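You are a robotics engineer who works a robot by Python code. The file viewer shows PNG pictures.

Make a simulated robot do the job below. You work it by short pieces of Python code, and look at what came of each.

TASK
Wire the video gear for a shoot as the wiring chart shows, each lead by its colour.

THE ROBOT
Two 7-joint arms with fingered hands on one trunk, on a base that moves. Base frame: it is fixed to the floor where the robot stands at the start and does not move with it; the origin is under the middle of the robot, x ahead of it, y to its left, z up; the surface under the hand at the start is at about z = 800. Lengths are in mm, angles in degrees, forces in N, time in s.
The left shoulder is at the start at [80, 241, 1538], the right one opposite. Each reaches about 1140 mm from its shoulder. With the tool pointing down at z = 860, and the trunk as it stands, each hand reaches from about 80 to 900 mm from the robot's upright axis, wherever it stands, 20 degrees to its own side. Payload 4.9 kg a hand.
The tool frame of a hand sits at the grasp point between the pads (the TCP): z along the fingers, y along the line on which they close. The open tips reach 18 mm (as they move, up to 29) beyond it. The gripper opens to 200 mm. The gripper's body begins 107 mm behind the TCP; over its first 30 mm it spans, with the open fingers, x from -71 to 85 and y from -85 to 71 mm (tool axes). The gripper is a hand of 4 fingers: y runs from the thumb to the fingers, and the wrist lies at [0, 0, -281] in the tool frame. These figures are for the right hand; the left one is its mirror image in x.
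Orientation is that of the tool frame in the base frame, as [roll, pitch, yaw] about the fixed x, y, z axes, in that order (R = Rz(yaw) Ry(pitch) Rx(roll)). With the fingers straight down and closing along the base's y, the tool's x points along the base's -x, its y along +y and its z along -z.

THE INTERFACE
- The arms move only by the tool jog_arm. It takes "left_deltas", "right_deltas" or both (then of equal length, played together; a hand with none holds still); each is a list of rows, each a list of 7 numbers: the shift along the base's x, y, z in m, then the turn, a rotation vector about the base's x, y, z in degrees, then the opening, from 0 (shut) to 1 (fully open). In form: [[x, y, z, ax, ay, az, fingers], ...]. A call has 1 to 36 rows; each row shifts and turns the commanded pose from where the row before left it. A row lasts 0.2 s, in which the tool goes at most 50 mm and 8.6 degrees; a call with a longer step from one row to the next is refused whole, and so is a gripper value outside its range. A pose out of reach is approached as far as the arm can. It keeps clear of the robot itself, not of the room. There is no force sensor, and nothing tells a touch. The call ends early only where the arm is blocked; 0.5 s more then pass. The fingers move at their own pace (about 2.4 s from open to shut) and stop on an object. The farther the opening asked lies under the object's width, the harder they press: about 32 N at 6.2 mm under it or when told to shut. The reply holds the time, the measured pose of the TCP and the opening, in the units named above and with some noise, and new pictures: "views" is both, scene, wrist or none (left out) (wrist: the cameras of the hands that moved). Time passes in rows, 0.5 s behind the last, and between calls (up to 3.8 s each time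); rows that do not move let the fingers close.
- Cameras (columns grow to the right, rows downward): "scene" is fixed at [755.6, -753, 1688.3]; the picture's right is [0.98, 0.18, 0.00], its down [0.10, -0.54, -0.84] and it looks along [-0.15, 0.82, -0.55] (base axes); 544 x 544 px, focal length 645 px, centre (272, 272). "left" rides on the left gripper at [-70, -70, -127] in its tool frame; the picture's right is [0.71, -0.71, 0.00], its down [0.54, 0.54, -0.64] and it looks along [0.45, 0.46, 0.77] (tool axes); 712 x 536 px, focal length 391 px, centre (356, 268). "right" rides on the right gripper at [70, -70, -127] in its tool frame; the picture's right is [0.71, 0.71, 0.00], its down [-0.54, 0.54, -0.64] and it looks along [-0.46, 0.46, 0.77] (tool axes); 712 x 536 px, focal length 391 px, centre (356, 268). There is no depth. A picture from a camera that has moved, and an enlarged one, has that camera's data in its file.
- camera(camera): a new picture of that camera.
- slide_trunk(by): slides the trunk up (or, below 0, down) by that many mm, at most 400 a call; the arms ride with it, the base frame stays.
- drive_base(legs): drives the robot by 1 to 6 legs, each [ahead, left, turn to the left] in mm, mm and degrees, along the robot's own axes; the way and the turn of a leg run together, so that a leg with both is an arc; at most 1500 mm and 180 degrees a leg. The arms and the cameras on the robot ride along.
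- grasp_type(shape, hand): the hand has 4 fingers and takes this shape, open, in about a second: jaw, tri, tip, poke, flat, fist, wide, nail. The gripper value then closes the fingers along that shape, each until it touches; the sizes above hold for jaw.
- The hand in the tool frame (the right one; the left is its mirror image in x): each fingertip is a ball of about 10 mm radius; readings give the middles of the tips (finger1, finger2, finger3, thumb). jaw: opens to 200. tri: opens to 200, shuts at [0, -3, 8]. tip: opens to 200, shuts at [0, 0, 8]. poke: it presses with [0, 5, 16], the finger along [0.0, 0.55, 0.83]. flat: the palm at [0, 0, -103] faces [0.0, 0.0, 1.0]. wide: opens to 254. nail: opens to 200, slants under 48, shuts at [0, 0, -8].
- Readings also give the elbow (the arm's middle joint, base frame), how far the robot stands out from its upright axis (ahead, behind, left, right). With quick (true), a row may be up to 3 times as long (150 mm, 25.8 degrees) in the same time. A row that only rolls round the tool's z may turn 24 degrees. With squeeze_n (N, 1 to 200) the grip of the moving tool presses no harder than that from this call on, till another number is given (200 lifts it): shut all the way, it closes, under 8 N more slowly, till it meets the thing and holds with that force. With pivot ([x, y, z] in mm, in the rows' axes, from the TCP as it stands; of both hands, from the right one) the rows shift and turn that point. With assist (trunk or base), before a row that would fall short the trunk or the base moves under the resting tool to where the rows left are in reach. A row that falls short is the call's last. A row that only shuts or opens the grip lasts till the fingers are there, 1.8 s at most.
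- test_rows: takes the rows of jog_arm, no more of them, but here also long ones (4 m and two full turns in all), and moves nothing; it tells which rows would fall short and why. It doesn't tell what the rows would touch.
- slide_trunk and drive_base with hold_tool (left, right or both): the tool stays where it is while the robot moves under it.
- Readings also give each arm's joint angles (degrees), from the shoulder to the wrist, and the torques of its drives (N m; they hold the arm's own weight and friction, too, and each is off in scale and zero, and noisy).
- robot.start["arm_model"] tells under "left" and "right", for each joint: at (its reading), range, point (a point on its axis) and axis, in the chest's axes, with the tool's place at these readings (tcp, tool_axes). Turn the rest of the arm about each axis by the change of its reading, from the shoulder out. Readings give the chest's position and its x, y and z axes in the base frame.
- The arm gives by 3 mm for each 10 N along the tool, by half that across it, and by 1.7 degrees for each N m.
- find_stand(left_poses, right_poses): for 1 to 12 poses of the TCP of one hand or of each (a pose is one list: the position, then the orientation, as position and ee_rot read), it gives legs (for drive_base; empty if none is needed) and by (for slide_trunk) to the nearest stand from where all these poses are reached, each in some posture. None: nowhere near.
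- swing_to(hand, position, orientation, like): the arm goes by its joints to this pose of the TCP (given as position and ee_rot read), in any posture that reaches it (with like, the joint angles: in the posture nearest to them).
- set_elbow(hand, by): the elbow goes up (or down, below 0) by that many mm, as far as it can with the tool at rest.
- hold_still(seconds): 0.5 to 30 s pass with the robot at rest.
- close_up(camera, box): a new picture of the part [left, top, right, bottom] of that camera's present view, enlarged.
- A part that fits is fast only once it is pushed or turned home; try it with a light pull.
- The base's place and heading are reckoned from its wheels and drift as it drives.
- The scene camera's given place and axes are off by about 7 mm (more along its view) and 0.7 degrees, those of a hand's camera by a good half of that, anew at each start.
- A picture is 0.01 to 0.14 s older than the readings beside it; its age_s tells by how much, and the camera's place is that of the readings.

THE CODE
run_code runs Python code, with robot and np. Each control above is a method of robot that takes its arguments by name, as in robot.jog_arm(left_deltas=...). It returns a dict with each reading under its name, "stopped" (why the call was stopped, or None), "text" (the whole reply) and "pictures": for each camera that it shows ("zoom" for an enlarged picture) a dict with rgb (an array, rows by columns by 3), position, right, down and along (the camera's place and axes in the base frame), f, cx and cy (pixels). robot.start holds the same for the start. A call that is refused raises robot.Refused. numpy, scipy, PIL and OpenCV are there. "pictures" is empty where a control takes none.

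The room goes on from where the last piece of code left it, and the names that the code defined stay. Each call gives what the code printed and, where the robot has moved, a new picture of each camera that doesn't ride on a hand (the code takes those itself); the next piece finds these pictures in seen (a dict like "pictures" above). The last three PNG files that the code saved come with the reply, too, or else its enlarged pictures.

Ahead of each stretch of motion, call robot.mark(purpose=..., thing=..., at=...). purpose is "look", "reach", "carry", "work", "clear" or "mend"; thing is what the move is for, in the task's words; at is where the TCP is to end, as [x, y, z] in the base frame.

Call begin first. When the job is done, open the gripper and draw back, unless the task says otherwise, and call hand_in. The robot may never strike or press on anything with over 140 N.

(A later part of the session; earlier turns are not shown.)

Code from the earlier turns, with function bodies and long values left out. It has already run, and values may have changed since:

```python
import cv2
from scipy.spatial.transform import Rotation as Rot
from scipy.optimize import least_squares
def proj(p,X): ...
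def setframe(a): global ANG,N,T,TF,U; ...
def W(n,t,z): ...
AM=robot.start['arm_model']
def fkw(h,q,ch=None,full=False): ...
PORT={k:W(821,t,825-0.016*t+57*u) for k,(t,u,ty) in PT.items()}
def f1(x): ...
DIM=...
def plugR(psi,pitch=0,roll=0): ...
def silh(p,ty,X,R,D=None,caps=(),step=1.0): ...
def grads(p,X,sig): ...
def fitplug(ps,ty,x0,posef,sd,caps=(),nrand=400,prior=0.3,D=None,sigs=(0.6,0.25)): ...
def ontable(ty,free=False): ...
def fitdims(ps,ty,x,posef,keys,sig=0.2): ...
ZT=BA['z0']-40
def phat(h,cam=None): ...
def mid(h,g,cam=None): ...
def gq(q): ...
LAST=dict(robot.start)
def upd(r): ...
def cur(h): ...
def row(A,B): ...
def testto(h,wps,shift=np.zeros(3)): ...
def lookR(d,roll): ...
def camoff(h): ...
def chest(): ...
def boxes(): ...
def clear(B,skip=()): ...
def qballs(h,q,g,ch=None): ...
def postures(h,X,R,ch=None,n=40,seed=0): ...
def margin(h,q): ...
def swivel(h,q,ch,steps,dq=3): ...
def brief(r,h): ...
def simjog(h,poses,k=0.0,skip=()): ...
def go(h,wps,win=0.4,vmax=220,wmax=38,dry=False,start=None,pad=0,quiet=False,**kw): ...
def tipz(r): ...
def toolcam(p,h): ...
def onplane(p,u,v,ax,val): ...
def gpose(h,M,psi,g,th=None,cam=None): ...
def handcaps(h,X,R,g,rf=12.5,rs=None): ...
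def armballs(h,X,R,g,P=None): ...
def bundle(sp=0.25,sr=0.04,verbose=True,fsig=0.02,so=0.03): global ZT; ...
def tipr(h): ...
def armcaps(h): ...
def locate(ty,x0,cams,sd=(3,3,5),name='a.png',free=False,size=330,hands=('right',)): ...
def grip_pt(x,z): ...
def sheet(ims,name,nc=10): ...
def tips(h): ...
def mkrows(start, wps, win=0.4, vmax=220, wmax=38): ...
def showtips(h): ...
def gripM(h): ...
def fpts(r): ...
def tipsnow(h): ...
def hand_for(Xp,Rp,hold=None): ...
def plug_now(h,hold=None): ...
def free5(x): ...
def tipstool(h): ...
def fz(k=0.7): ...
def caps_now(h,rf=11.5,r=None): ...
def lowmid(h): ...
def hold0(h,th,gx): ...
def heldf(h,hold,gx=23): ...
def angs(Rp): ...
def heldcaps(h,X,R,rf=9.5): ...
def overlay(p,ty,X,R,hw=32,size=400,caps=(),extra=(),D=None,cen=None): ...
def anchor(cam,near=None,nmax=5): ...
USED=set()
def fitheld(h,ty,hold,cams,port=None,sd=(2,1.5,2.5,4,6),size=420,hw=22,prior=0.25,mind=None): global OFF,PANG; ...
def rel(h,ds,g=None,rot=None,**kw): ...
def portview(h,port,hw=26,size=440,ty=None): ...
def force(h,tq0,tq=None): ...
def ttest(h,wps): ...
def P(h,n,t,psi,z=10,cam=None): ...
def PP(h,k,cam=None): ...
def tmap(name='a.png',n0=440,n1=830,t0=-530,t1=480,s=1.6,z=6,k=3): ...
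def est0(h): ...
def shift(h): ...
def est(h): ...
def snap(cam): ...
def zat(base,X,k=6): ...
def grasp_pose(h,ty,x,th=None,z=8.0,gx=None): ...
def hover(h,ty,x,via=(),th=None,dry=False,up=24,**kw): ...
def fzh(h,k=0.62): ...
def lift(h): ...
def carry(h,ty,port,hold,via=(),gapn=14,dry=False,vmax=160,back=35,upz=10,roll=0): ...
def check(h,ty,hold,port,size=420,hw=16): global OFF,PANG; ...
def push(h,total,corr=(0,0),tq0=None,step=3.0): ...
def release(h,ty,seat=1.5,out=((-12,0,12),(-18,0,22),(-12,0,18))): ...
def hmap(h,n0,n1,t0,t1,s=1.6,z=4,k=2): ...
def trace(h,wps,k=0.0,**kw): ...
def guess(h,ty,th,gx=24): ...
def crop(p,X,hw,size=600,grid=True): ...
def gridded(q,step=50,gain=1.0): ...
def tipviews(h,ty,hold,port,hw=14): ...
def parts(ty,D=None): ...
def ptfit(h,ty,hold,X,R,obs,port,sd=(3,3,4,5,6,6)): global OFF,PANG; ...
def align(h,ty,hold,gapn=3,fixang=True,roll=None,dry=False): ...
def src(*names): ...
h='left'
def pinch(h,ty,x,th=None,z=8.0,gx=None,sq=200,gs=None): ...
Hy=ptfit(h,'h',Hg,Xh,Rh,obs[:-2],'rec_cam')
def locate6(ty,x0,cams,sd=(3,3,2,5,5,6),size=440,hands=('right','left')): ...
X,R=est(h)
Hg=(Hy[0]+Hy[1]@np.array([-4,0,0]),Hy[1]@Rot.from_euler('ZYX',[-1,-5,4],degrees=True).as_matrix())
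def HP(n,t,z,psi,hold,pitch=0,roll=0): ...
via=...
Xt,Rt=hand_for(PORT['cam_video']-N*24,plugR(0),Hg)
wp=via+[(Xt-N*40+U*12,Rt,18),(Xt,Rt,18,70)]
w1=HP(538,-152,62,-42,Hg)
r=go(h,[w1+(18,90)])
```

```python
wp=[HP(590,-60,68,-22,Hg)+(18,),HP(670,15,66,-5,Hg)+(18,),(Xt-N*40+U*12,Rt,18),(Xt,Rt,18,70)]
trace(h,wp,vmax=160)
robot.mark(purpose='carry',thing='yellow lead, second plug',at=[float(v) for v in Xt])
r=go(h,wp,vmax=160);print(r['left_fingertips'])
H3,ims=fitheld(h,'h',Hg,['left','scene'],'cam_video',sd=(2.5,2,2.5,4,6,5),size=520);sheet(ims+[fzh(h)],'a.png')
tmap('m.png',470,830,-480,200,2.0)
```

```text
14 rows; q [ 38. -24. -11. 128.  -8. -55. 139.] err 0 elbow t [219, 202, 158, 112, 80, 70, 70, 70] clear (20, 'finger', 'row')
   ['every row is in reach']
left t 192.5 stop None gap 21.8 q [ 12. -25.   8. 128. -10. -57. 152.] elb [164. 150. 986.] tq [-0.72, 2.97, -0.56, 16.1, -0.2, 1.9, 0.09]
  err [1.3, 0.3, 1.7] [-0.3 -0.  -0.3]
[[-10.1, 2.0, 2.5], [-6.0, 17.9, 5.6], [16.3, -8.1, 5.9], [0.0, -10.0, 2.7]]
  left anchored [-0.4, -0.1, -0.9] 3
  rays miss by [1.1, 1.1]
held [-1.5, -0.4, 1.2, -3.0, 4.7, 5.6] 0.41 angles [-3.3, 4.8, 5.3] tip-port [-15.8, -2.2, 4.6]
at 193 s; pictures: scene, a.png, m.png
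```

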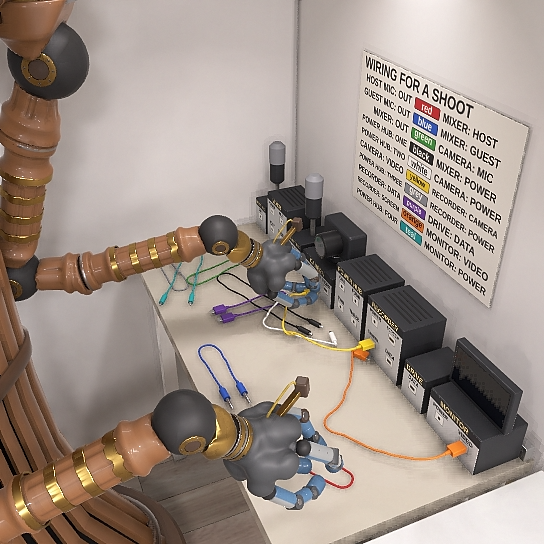

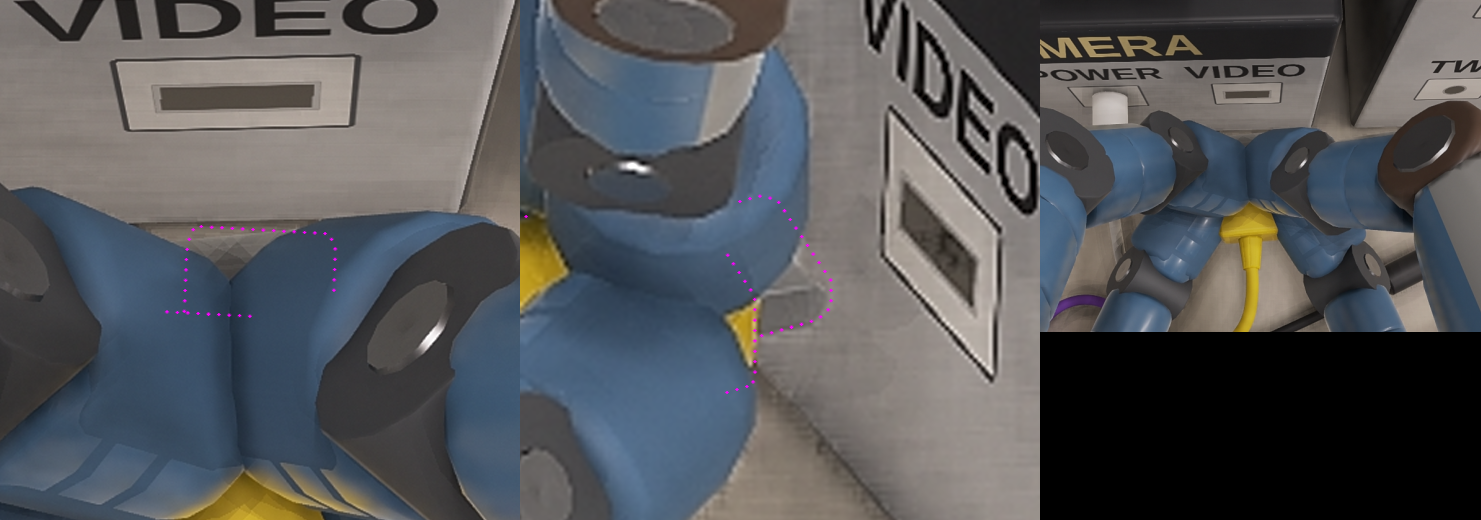

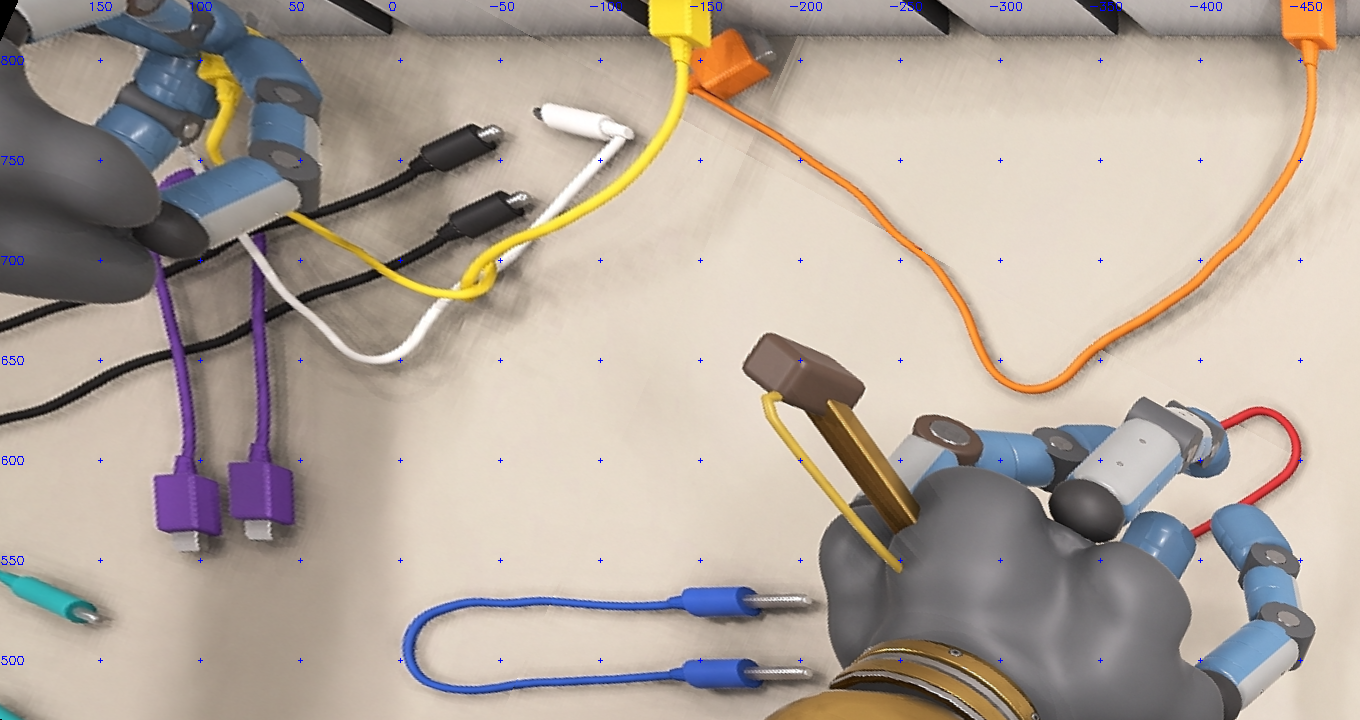

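```python
def four(h,ty,hold,port,hw=14,cams=None):
    s,ks=anchor(h,port);X,R=est(h);X=X+s;Xp=X+R@hold[0];Rp=R@hold[1];out=[];cs=[]
    for C in (Xp+Rp[:,0]*DIM[ty]['pl']*0.55,Xp-Rp[:,0]*31):
        for c in (cams or (h,'scene')):
            b=snap(c);p=zat(b,C,6 if ty!='j' or c=='scene' else 4)
            if c==h: p['position']=p['position']+s
            out.append(crop(p,C,hw));cs.append(C)
    return out,cs,X,R
def show4(qs,cs,ty,hold,X,R,name='a.png',grid=False,hw=14):
    Xp=X+R@hold[0];Rp=R@hold[1];ims=[]
    for q,c in zip(qs,cs):
        q2=dict(q);q2['rgb']=gridded(q,gain=1.15) if grid else np.clip(q['rgb']*1.15,0,255).astype(np.uint8)
        im=q2['rgb'].copy()
        for uv in proj(q,Xp+silh(q,ty,Xp,Rp,None,(),1.0)[0]@Rp.T)-0.5: cv2.circle(im,(int(uv[0]*16),int(uv[1]*16)),16,(255,0,255),-1,cv2.LINE_AA,4)
        ims.append(im)
    sheet(ims,name,nc=2)
qs,cs,Xh,Rh=four(h,'h',H3,'cam_video');show4(qs,cs,'h',H3,Xh,Rh,grid=True)
```

```text
at 193 s; pictures: a.png
```

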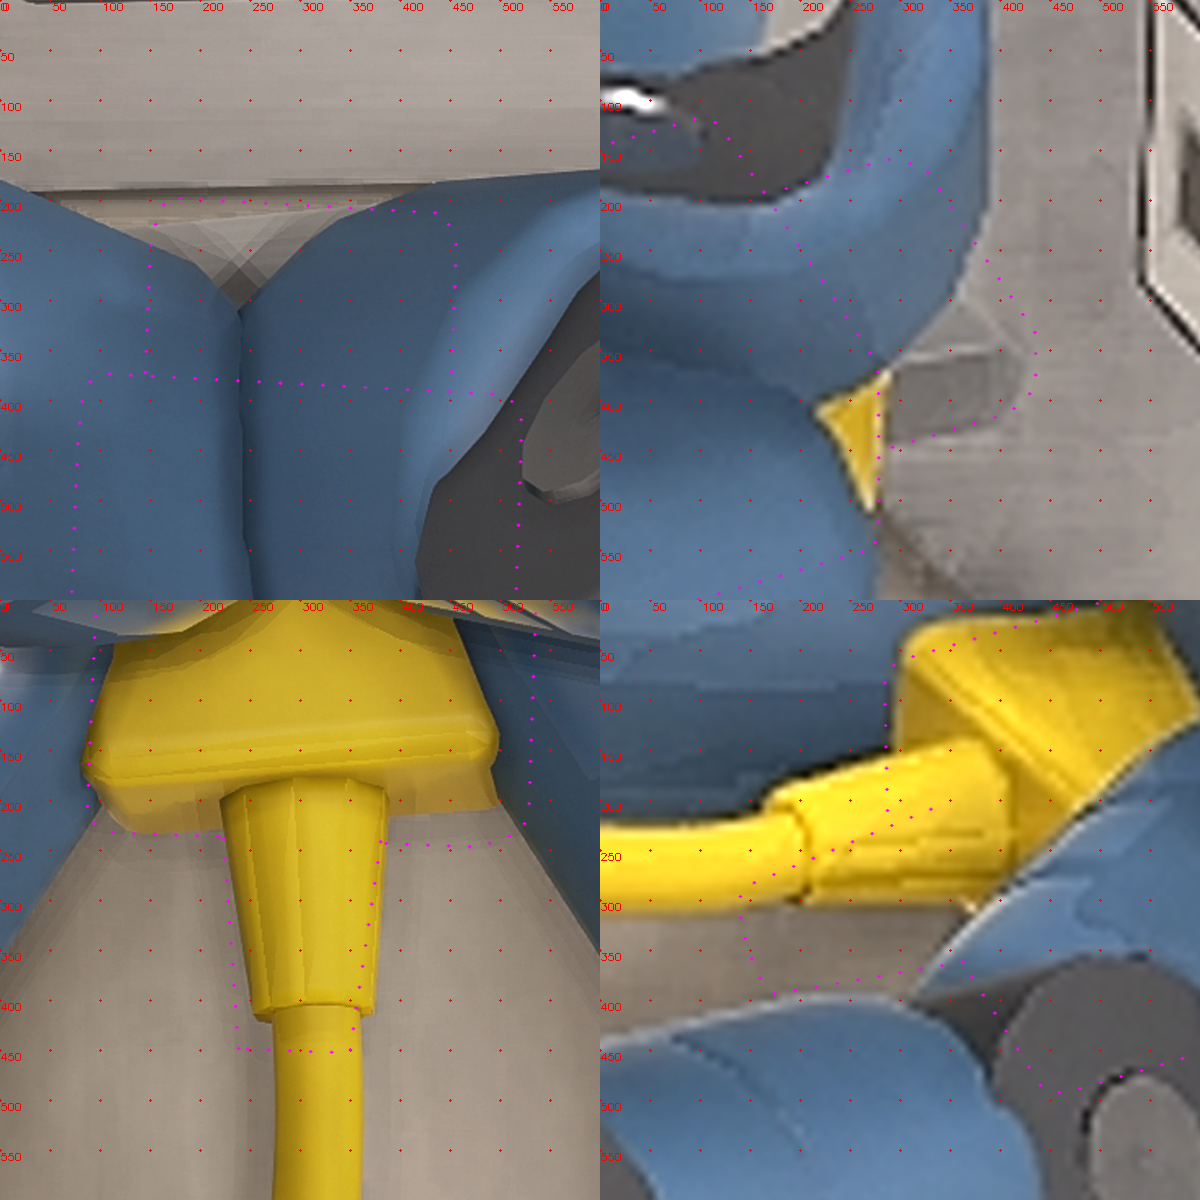

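```python
def ptfit(h,ty,hold,X,R,obs,port,sd=(3,3,4,5,6,6)):
    X0=X+R@hold[0];R0=R@hold[1];C=X0-R0[:,0]*23;sd=np.array(sd,float)
    def f(x):
        Rr=R0@Rot.from_euler('ZYX',[x[3],-x[4],x[5]],degrees=True).as_matrix();return C+R0@x[:3]+Rr[:,0]*23,Rr
    def one(Xp,Rp,q,m,uv,s):
        m=np.array(m,float)
        if m.ndim==1: return (proj(q,Xp+Rp@m)-np.array(uv))/s
        a,b=proj(q,Xp+m@Rp.T);d=(b-a)/np.linalg.norm(b-a);e=np.array(uv)-a;return np.array([d[0]*e[1]-d[1]*e[0]])/s
    def res(x):
        Xp,Rp=f(x);return np.r_[np.concatenate([one(Xp,Rp,*o) for o in obs]),x/sd]
    s=least_squares(res,np.zeros(6),loss='soft_l1',f_scale=2);Xp,Rp=f(s.x);global OFF,PANG
    OFF=(Xp+Rp[:,0]*DIM[ty]['pl']-PORT[port])@TF;PANG=angs(Rp)
    print('x',f1(s.x),'res',f1(s.fun[:-6]),'sd',f1(np.sqrt(np.diag(np.linalg.inv(s.jac.T@s.jac)))),'\ntip-port',f1(OFF),PANG)
    return (R.T@(Xp-X),R.T@Rp)
FE=((9,6,1.7),(9,-6,1.7))
obs=[(qs[0],FE,(150,227),3),(qs[0],FE,(365,208),3),(qs[1],(7.4,-6.9,2.15),(402,352),4),(qs[1],(7.4,-6.9,-2.15),(405,420),6),(qs[1],(9,-6.45,1.7),(425,358),8),
(qs[2],(-37.6,0,0),(315,416),4),(qs[2],(-27.6,9.6,5.6),(88,172),6),(qs[2],(-27.6,-9.6,5.6),(496,140),6),(qs[3],(-37.6,0,0),(185,250),5),(qs[3],(-27.6,9.6,5.6),(312,38),6)]
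H4=ptfit(h,'h',H3,Xh,Rh,obs,'cam_video',sd=(4,4,4,10,15,12));show4(qs,cs,'h',H4,Xh,Rh)
```

```text
x [1.0, 0.4, 2.0, 3.7, -12.9, -11.6] res [-0.5, 0.4, 1.6, -0.3, -1.0, 2.3, 0.9, -0.9, -0.2, -0.7, -2.1, 2.1, 1.0, 1.7, 2.7, 0.3, -1.9, -1.3] sd [0.1, 0.2, 0.3, 0.7, 0.5, 1.8] 
tip-port [-15.1, 0.7, -0.3] [1.5, -7.7, -6.6]
at 193 s; pictures: a.png
```

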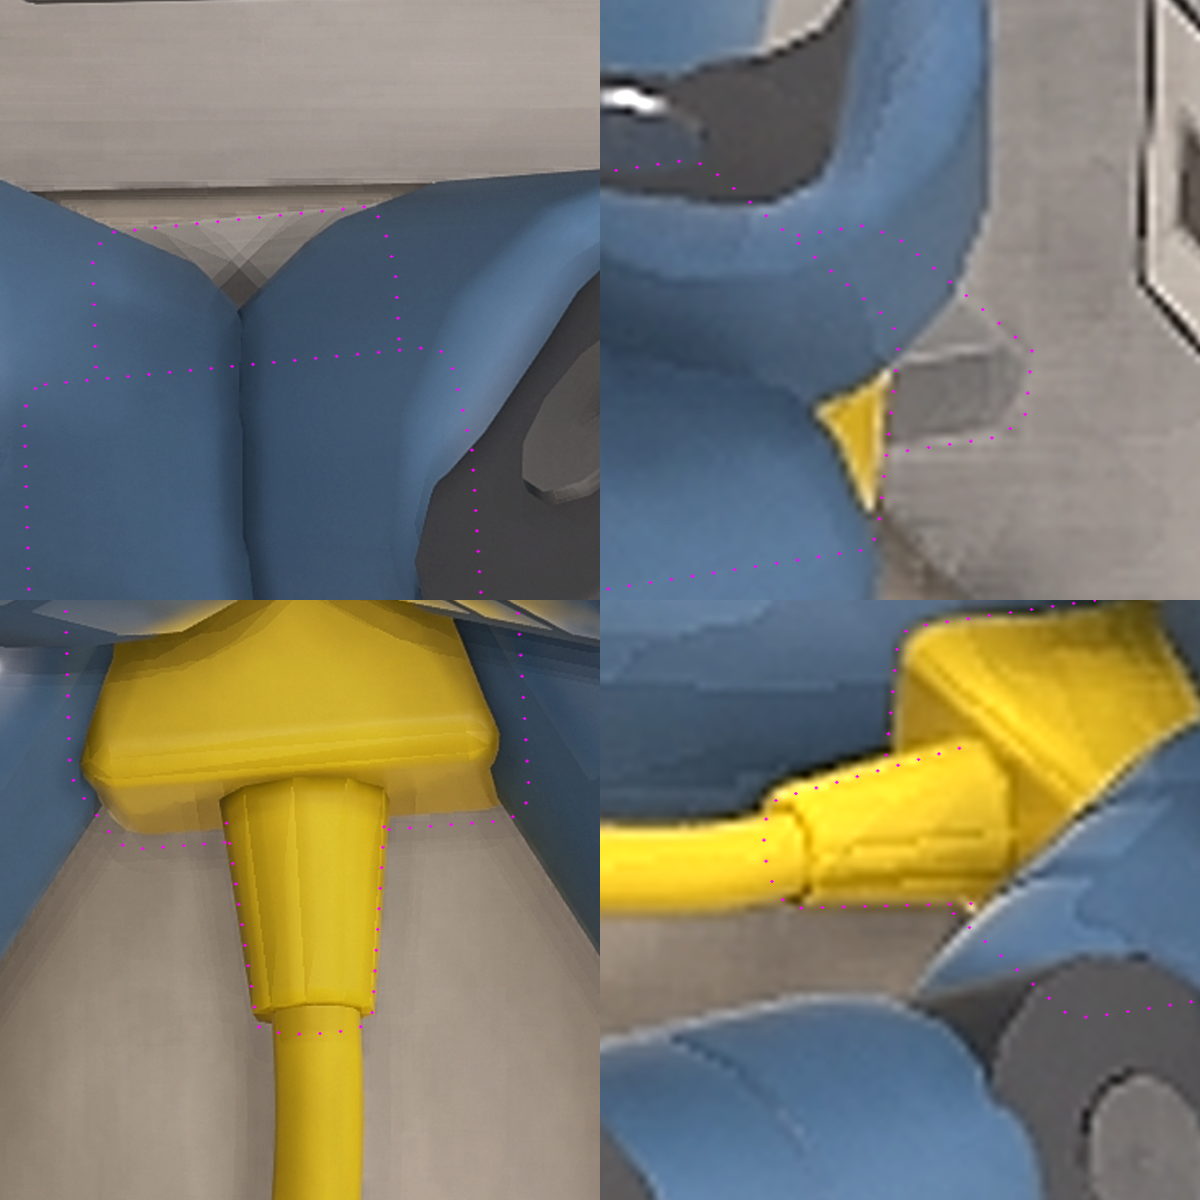

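```python
align(h,'h',H4,4)
ims=check(h,'h',H4,'cam_video',size=520,hw=13);sheet(ims,'a.png');TQ0=LAST[h+'_joint torques']
X,R=est(h);print('face',f1((X+R@H4[0])@TF));showtips(h);brief(LAST,h)
```

```text
check [-0.9, -0.3, -0.4] 2 tip-port [-4.7, -0.4, -1.1] [0.2, 0.2, -0.1]
face [801.8, 35.7, 839.0]
  tips [[-10.1, 2.0, 2.5], [-6.0, 17.9, 5.6], [16.3, -8.1, 5.9], [0.0, -10.0, 2.7]] 
  in table frame [[786.4, 42.2, 56.3], [781.6, 52.5, 44.0], [781.8, 18.3, 41.5], [786.7, 26.6, 55.2]]
left t 193.8 stop None gap 21.8 q [ 12. -26.   4. 125. -22. -46. 155.] elb [151. 152. 991.] tq [-0.36, 2.14, -1.16, 16.04, -0.49, 1.74, 0.14]
at 194 s; pictures: scene, a.png
```

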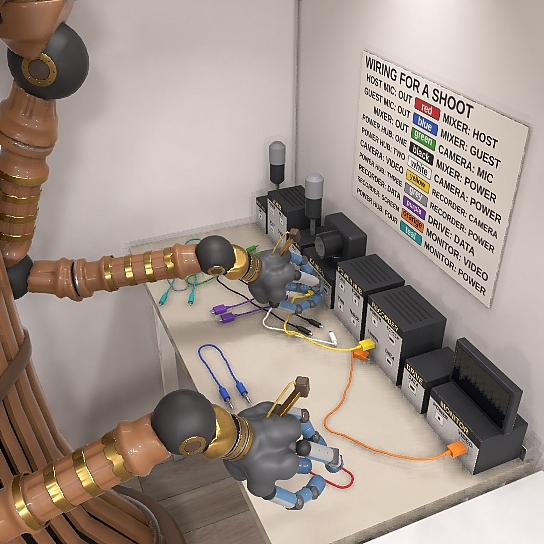

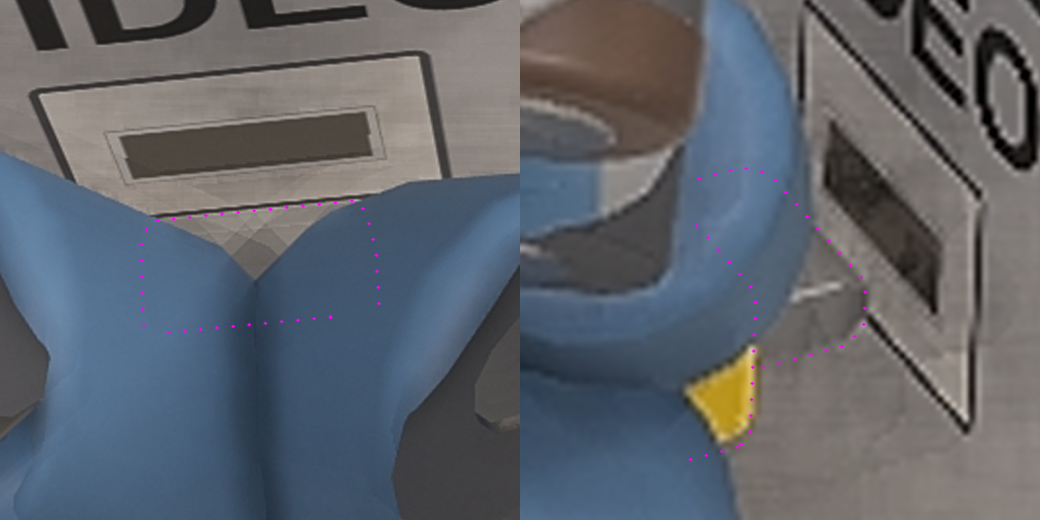

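```python
robot.mark(purpose='work',thing='yellow lead into camera video socket',at=[float(v) for v in X+N*19])
F=push(h,19.5,(0.4,1.0))
sheet(portview(h,'cam_video',hw=22,size=520),'a.png');X,R=est(h);print('face',f1((X+R@H4[0])@TF))
```

```text
left t 195.6 stop None gap 21.8 tq [0.03, 9.83, 0.8, 17.63, -0.96, 3.5, 0.12] 
  tips [[-9.0, 1.1, 2.4], [-6.0, 17.9, 5.6], [16.3, -8.1, 5.9], [0.0, -10.0, 2.7]]
  force [13.0, 0.1, -0.9]
face [816.2, 36.4, 840.5]
at 196 s; pictures: scene, a.png
```

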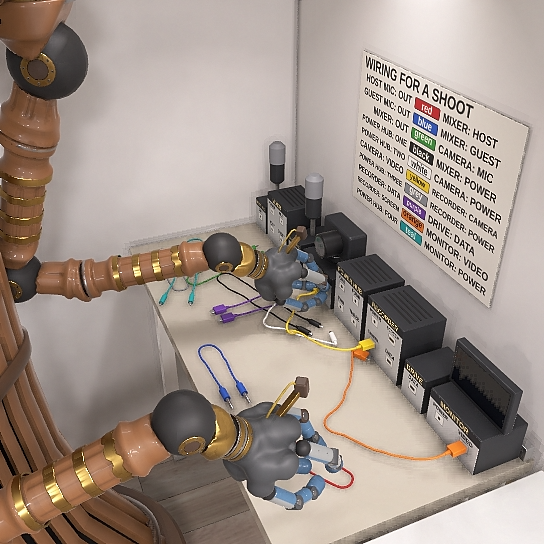

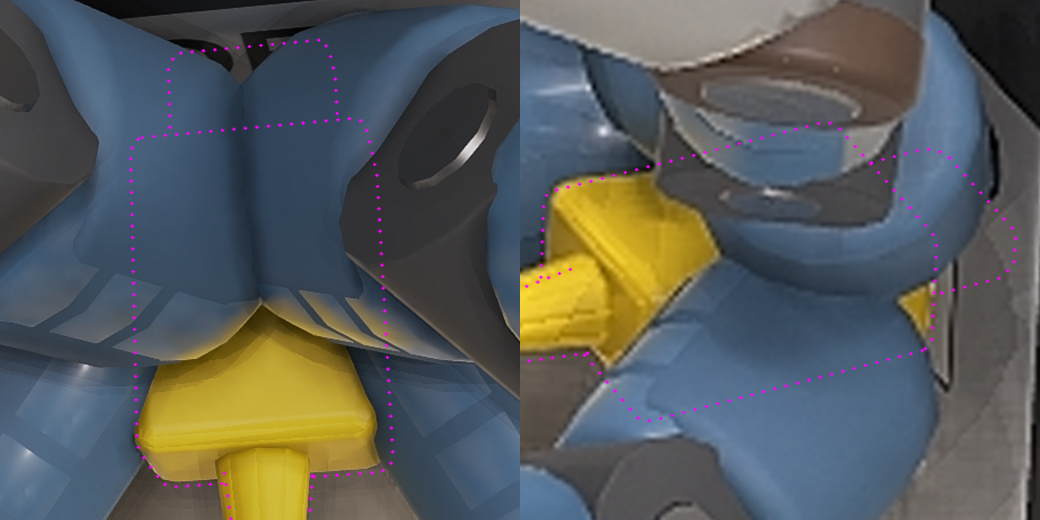

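```python
robot.mark(purpose='clear',thing='yellow lead, second plug',at=[float(v) for v in est(h)[0]+W(-58,0,55)])
release(h,'h',seat=1.0);USED.add('cam_video')
sheet(portview(h,'cam_video',hw=26,size=520),'a.png')
tmap('m.png',560,830,-330,130,3.4)
```

```text
left t 198.2 stop None gap 36.1 tq [-0.28, 0.45, -1.57, 15.8, -0.46, 1.78, 0.17] 
  tips [[-27.8, 0.1, 8.2], [-1.1, 26.8, 8.6], [28.0, 0.7, 8.2], [-0.2, -28.2, 8.1]]
at 198 s; pictures: scene, a.png, m.png
```

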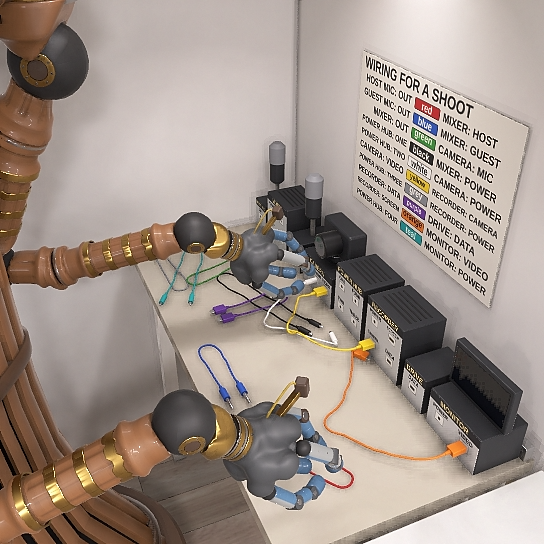

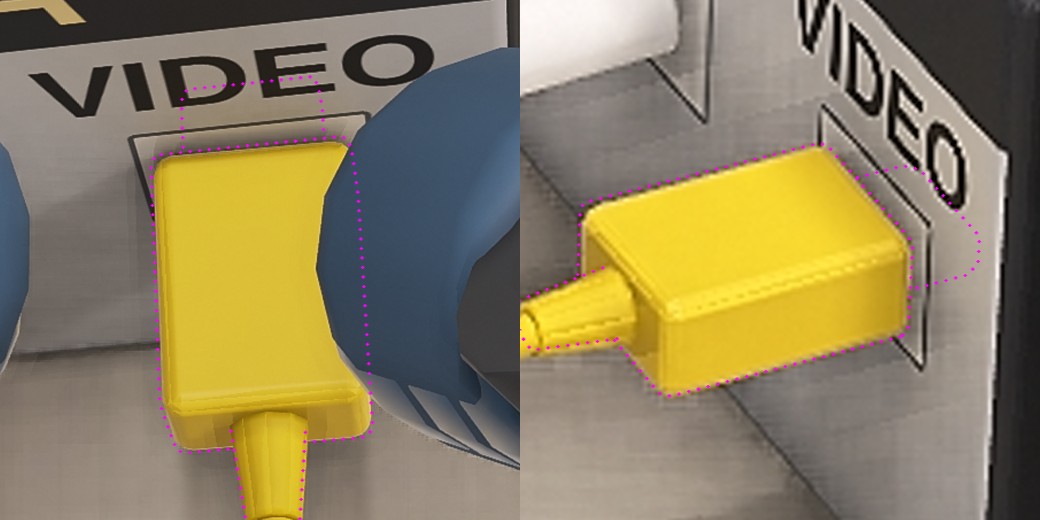

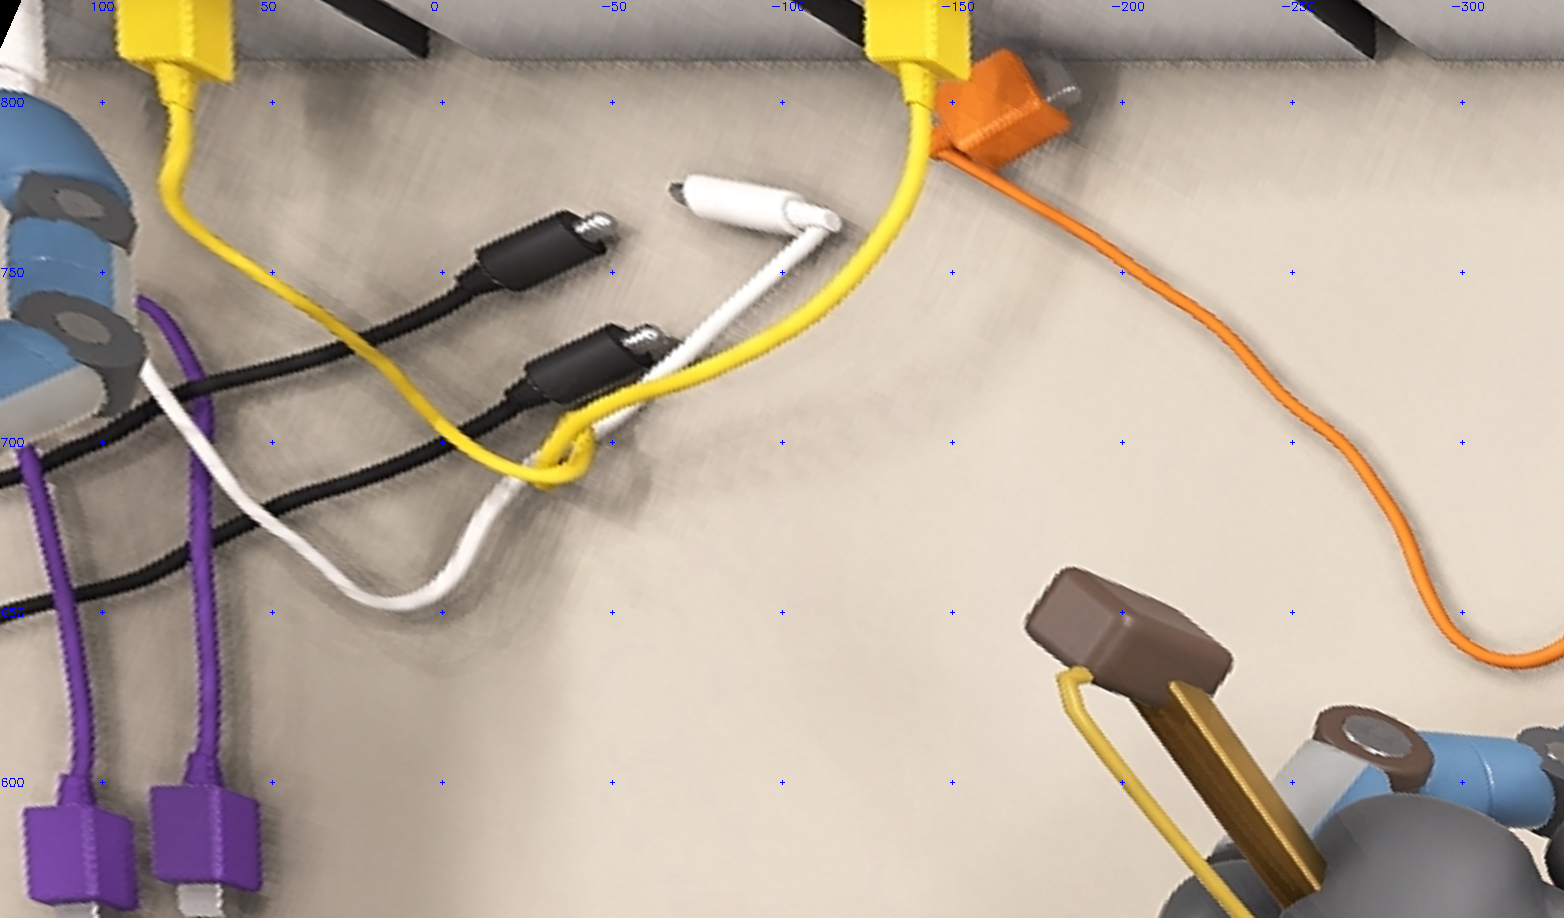

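```python
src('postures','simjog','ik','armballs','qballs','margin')
print(AM['left'] if 'left' in AM else AM.keys())
xp1,i1=locate('u',(568,72,180),['scene'],name=None,hands=());xp2,i2=locate('u',(563,106,180),['scene'],name=None,hands=())
sheet(i1+i2,'a.png');tmap('m.png',440,830,-100,480,2.6)
```

```text
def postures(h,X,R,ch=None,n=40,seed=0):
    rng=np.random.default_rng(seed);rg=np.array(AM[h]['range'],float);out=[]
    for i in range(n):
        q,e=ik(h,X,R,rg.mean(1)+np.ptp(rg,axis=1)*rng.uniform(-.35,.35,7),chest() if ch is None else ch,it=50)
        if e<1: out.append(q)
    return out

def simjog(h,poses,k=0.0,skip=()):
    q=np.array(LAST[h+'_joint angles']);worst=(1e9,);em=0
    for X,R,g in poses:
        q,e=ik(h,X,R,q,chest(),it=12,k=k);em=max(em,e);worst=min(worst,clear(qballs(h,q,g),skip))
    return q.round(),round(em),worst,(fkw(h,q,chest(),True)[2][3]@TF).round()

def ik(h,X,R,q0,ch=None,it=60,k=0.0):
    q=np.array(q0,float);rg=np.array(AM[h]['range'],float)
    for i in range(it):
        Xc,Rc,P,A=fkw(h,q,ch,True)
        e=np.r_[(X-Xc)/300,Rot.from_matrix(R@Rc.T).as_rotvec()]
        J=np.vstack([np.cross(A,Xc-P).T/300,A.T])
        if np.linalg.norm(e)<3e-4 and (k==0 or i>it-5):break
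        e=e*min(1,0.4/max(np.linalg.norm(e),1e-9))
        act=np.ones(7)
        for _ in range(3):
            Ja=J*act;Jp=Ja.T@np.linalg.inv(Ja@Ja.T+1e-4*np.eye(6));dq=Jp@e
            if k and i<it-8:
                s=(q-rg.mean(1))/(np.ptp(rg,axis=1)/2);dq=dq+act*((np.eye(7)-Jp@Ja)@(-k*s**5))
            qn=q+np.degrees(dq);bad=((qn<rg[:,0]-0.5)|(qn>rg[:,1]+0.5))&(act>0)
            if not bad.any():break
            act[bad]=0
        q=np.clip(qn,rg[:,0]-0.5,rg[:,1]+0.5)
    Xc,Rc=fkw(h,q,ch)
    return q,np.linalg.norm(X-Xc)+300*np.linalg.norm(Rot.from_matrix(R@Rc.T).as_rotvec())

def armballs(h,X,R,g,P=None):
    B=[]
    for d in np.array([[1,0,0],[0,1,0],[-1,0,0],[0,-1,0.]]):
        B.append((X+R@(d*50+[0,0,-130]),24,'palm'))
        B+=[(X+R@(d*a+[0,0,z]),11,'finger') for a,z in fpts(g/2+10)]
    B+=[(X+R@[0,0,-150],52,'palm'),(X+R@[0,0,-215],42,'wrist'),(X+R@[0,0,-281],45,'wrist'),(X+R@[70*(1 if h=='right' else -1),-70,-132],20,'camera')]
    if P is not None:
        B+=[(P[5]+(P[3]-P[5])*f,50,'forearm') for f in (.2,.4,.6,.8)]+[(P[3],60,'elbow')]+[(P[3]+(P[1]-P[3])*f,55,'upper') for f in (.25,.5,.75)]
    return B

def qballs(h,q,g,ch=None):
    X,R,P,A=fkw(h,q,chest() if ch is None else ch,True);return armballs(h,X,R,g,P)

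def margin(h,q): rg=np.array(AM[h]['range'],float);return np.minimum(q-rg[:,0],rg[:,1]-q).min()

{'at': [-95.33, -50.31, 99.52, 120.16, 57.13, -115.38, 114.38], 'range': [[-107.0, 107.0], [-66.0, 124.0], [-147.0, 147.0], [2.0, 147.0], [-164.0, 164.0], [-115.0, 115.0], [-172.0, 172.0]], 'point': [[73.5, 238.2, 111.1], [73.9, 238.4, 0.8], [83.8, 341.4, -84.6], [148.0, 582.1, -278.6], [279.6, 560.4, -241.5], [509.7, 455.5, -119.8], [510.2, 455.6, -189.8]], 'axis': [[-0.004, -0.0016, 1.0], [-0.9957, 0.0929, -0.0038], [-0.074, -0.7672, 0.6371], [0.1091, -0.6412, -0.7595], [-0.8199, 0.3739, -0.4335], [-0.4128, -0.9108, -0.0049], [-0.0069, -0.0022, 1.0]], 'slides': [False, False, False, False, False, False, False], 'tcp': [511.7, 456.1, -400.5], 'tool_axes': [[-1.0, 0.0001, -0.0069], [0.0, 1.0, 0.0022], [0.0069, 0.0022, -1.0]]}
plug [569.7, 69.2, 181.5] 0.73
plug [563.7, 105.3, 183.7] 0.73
at 198 s; pictures: a.png, m.png
```

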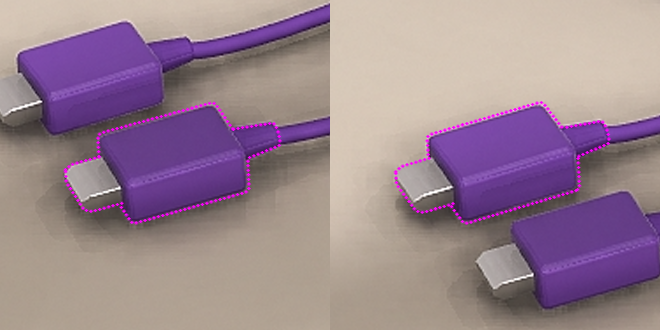

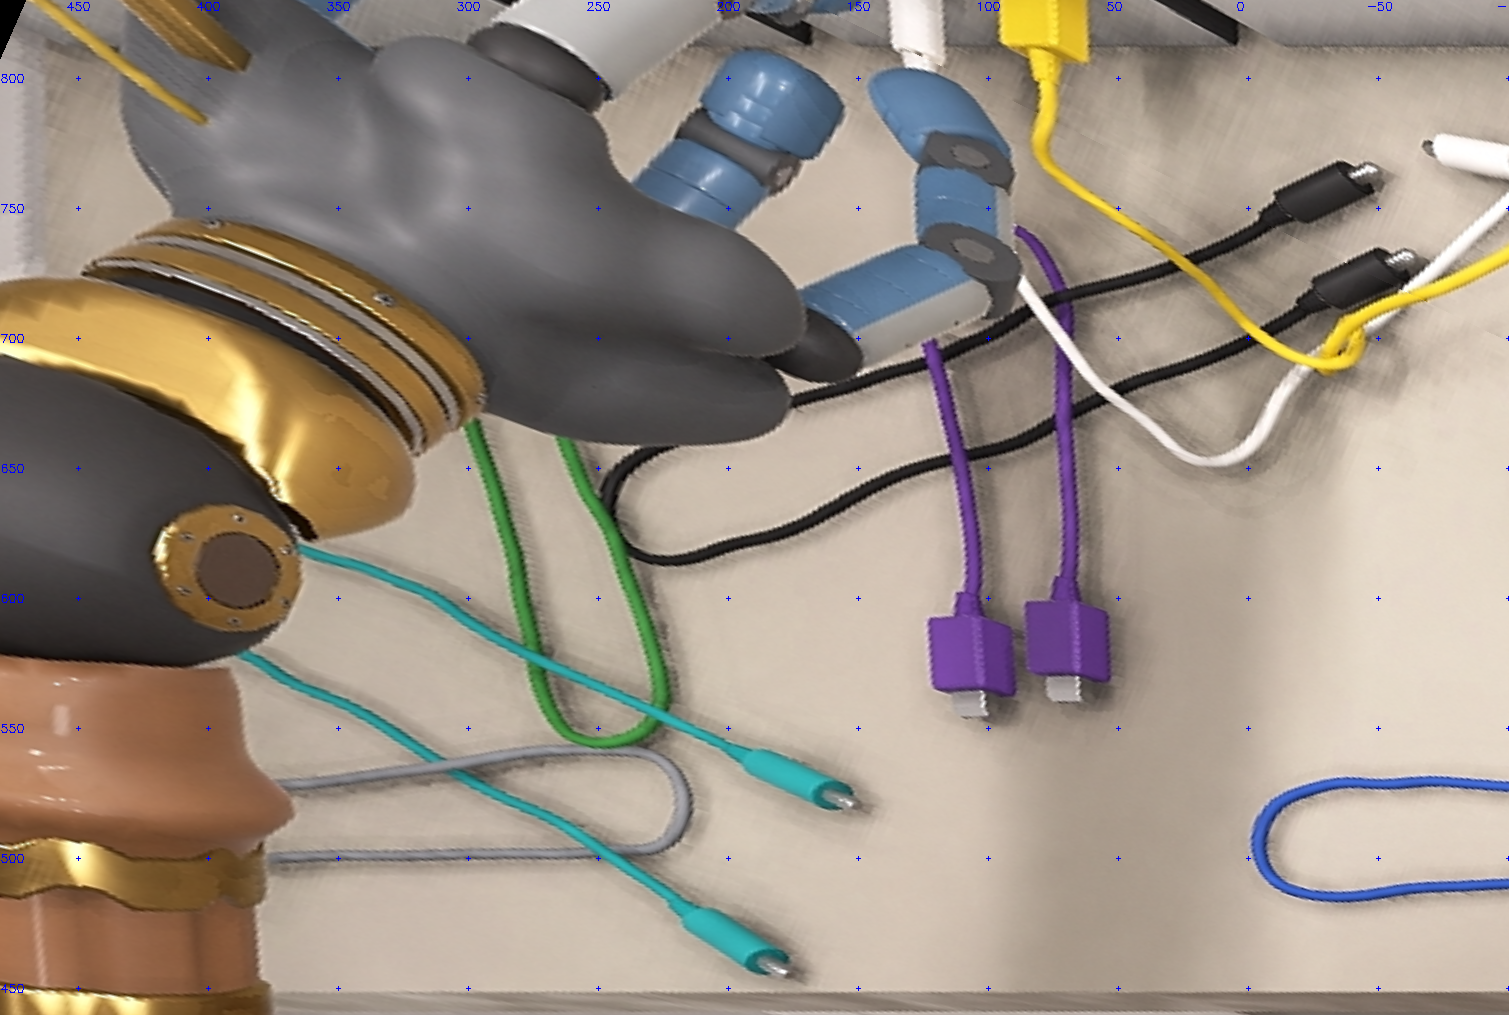

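```python
def survey(h,X,R,g=20,n=30,show=5):
    qs=postures(h,X,R,n=n);out=[]
    for q in qs:
        e=fkw(h,q,chest(),True)[2][3]@TF;out.append((round(margin(h,q)),q.round().tolist(),e.round().tolist(),clear(qballs(h,q,g),('table',))))
    out.sort(key=lambda o:-o[0]);print(len(qs),'postures')
    for o in out[:show]: print('  ',o)
for psi in (-178.5,-160,-145):
    print(psi);survey('left',*grasp_pose('left','u',(569.7,69.2,psi),45),42)
for k in ('rec_data','drive'):
    print(k);survey('left',*hand_for(PORT[k],plugR(0),H4))
```

```text
-178.5
17 postures
   (23, [-20.0, 69.0, 123.0, 99.0, -97.0, -92.0, -94.0], [568.0, -216.0, 1224.0], (30, 'wrist', 'lens'))
   (21, [86.0, 65.0, -120.0, 99.0, 96.0, -93.0, 9.0], [566.0, 381.0, 1199.0], (30, 'wrist', 'lens'))
   (16, [-23.0, 63.0, 118.0, 99.0, 88.0, 99.0, 85.0], [538.0, -216.0, 1186.0], (30, 'wrist', 'lens'))
   (15, [-24.0, 62.0, 118.0, 99.0, 89.0, 100.0, 85.0], [536.0, -216.0, 1183.0], (30, 'wrist', 'lens'))
   (13, [-10.0, 80.0, 134.0, 99.0, -110.0, -76.0, -90.0], [632.0, -190.0, 1304.0], (30, 'wrist', 'lens'))
-160
20 postures
   (21, [-10.0, 71.0, 126.0, 100.0, -94.0, -93.0, -87.0], [618.0, -175.0, 1241.0], (40, 'wrist', 'gmic'))
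   (19, [-12.0, 69.0, 124.0, 100.0, 88.0, 96.0, 93.0], [607.0, -179.0, 1227.0], (40, 'wrist', 'gmic'))
   (19, [-12.0, 69.0, 124.0, 100.0, -92.0, -96.0, -87.0], [607.0, -179.0, 1227.0], (40, 'wrist', 'gmic'))
   (15, [-5.0, 77.0, 132.0, 100.0, -101.0, -85.0, -86.0], [650.0, -157.0, 1283.0], (40, 'wrist', 'gmic'))
   (15, [92.0, 69.0, -124.0, 100.0, 104.0, -81.0, 16.0], [540.0, 420.0, 1227.0], (10, 'elbow', 'lwall'))
-145
20 postures
   (18, [-3.0, 73.0, 129.0, 103.0, -91.0, -93.0, -82.0], [652.0, -138.0, 1256.0], (59, 'wrist', 'gmic'))
   (12, [3.0, 80.0, 135.0, 103.0, 82.0, 84.0, 98.0], [684.0, -109.0, 1301.0], (59, 'wrist', 'gmic'))
   (11, [-65.0, -44.0, 71.0, 103.0, 83.0, -104.0, 25.0], [381.0, 382.0, 1078.0], (48, 'elbow', 'lwall'))
   (11, [-10.0, 65.0, 122.0, 103.0, 97.0, 104.0, 98.0], [609.0, -156.0, 1200.0], (59, 'wrist', 'gmic'))
   (11, [89.0, 81.0, -136.0, 103.0, 121.0, -59.0, 16.0], [566.0, 434.0, 1309.0], (-4, 'elbow', 'lwall'))
rec_data
22 postures
   (31, [2.0, -3.0, -19.0, 106.0, 133.0, 69.0, 3.0], [301.0, 70.0, 959.0], (-3, 'finger', 'row'))
   (30, [-12.0, -3.0, -6.0, 106.0, 134.0, 69.0, 4.0], [305.0, 74.0, 959.0], (-3, 'finger', 'row'))
   (30, [-10.0, -3.0, -8.0, 106.0, 134.0, 69.0, 3.0], [304.0, 73.0, 959.0], (-3, 'finger', 'row'))
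   (28, [-74.0, -5.0, 52.0, 106.0, 136.0, 73.0, 7.0], [332.0, 94.0, 960.0], (-3, 'finger', 'row'))
   (25, [-82.0, -6.0, 58.0, 106.0, 137.0, 74.0, 8.0], [339.0, 99.0, 961.0], (-3, 'finger', 'row'))
drive
24 postures
   (32, [-7.0, 6.0, -19.0, 96.0, 132.0, 74.0, 10.0], [352.0, 24.0, 967.0], (-3, 'finger', 'row'))
   (32, [-15.0, 6.0, -10.0, 96.0, 132.0, 74.0, 9.0], [347.0, 21.0, 967.0], (-3, 'finger', 'row'))
   (32, [-5.0, 6.0, -21.0, 96.0, 132.0, 74.0, 10.0], [353.0, 25.0, 967.0], (-3, 'finger', 'row'))
   (31, [-0.0, 6.0, -26.0, 96.0, 133.0, 75.0, 11.0], [356.0, 27.0, 968.0], (-3, 'finger', 'row'))
   (26, [-81.0, 12.0, 67.0, 96.0, 125.0, 64.0, 2.0], [285.0, -24.0, 974.0], (-3, 'finger', 'row'))
at 198 s; pictures: none, as the robot has not moved
```

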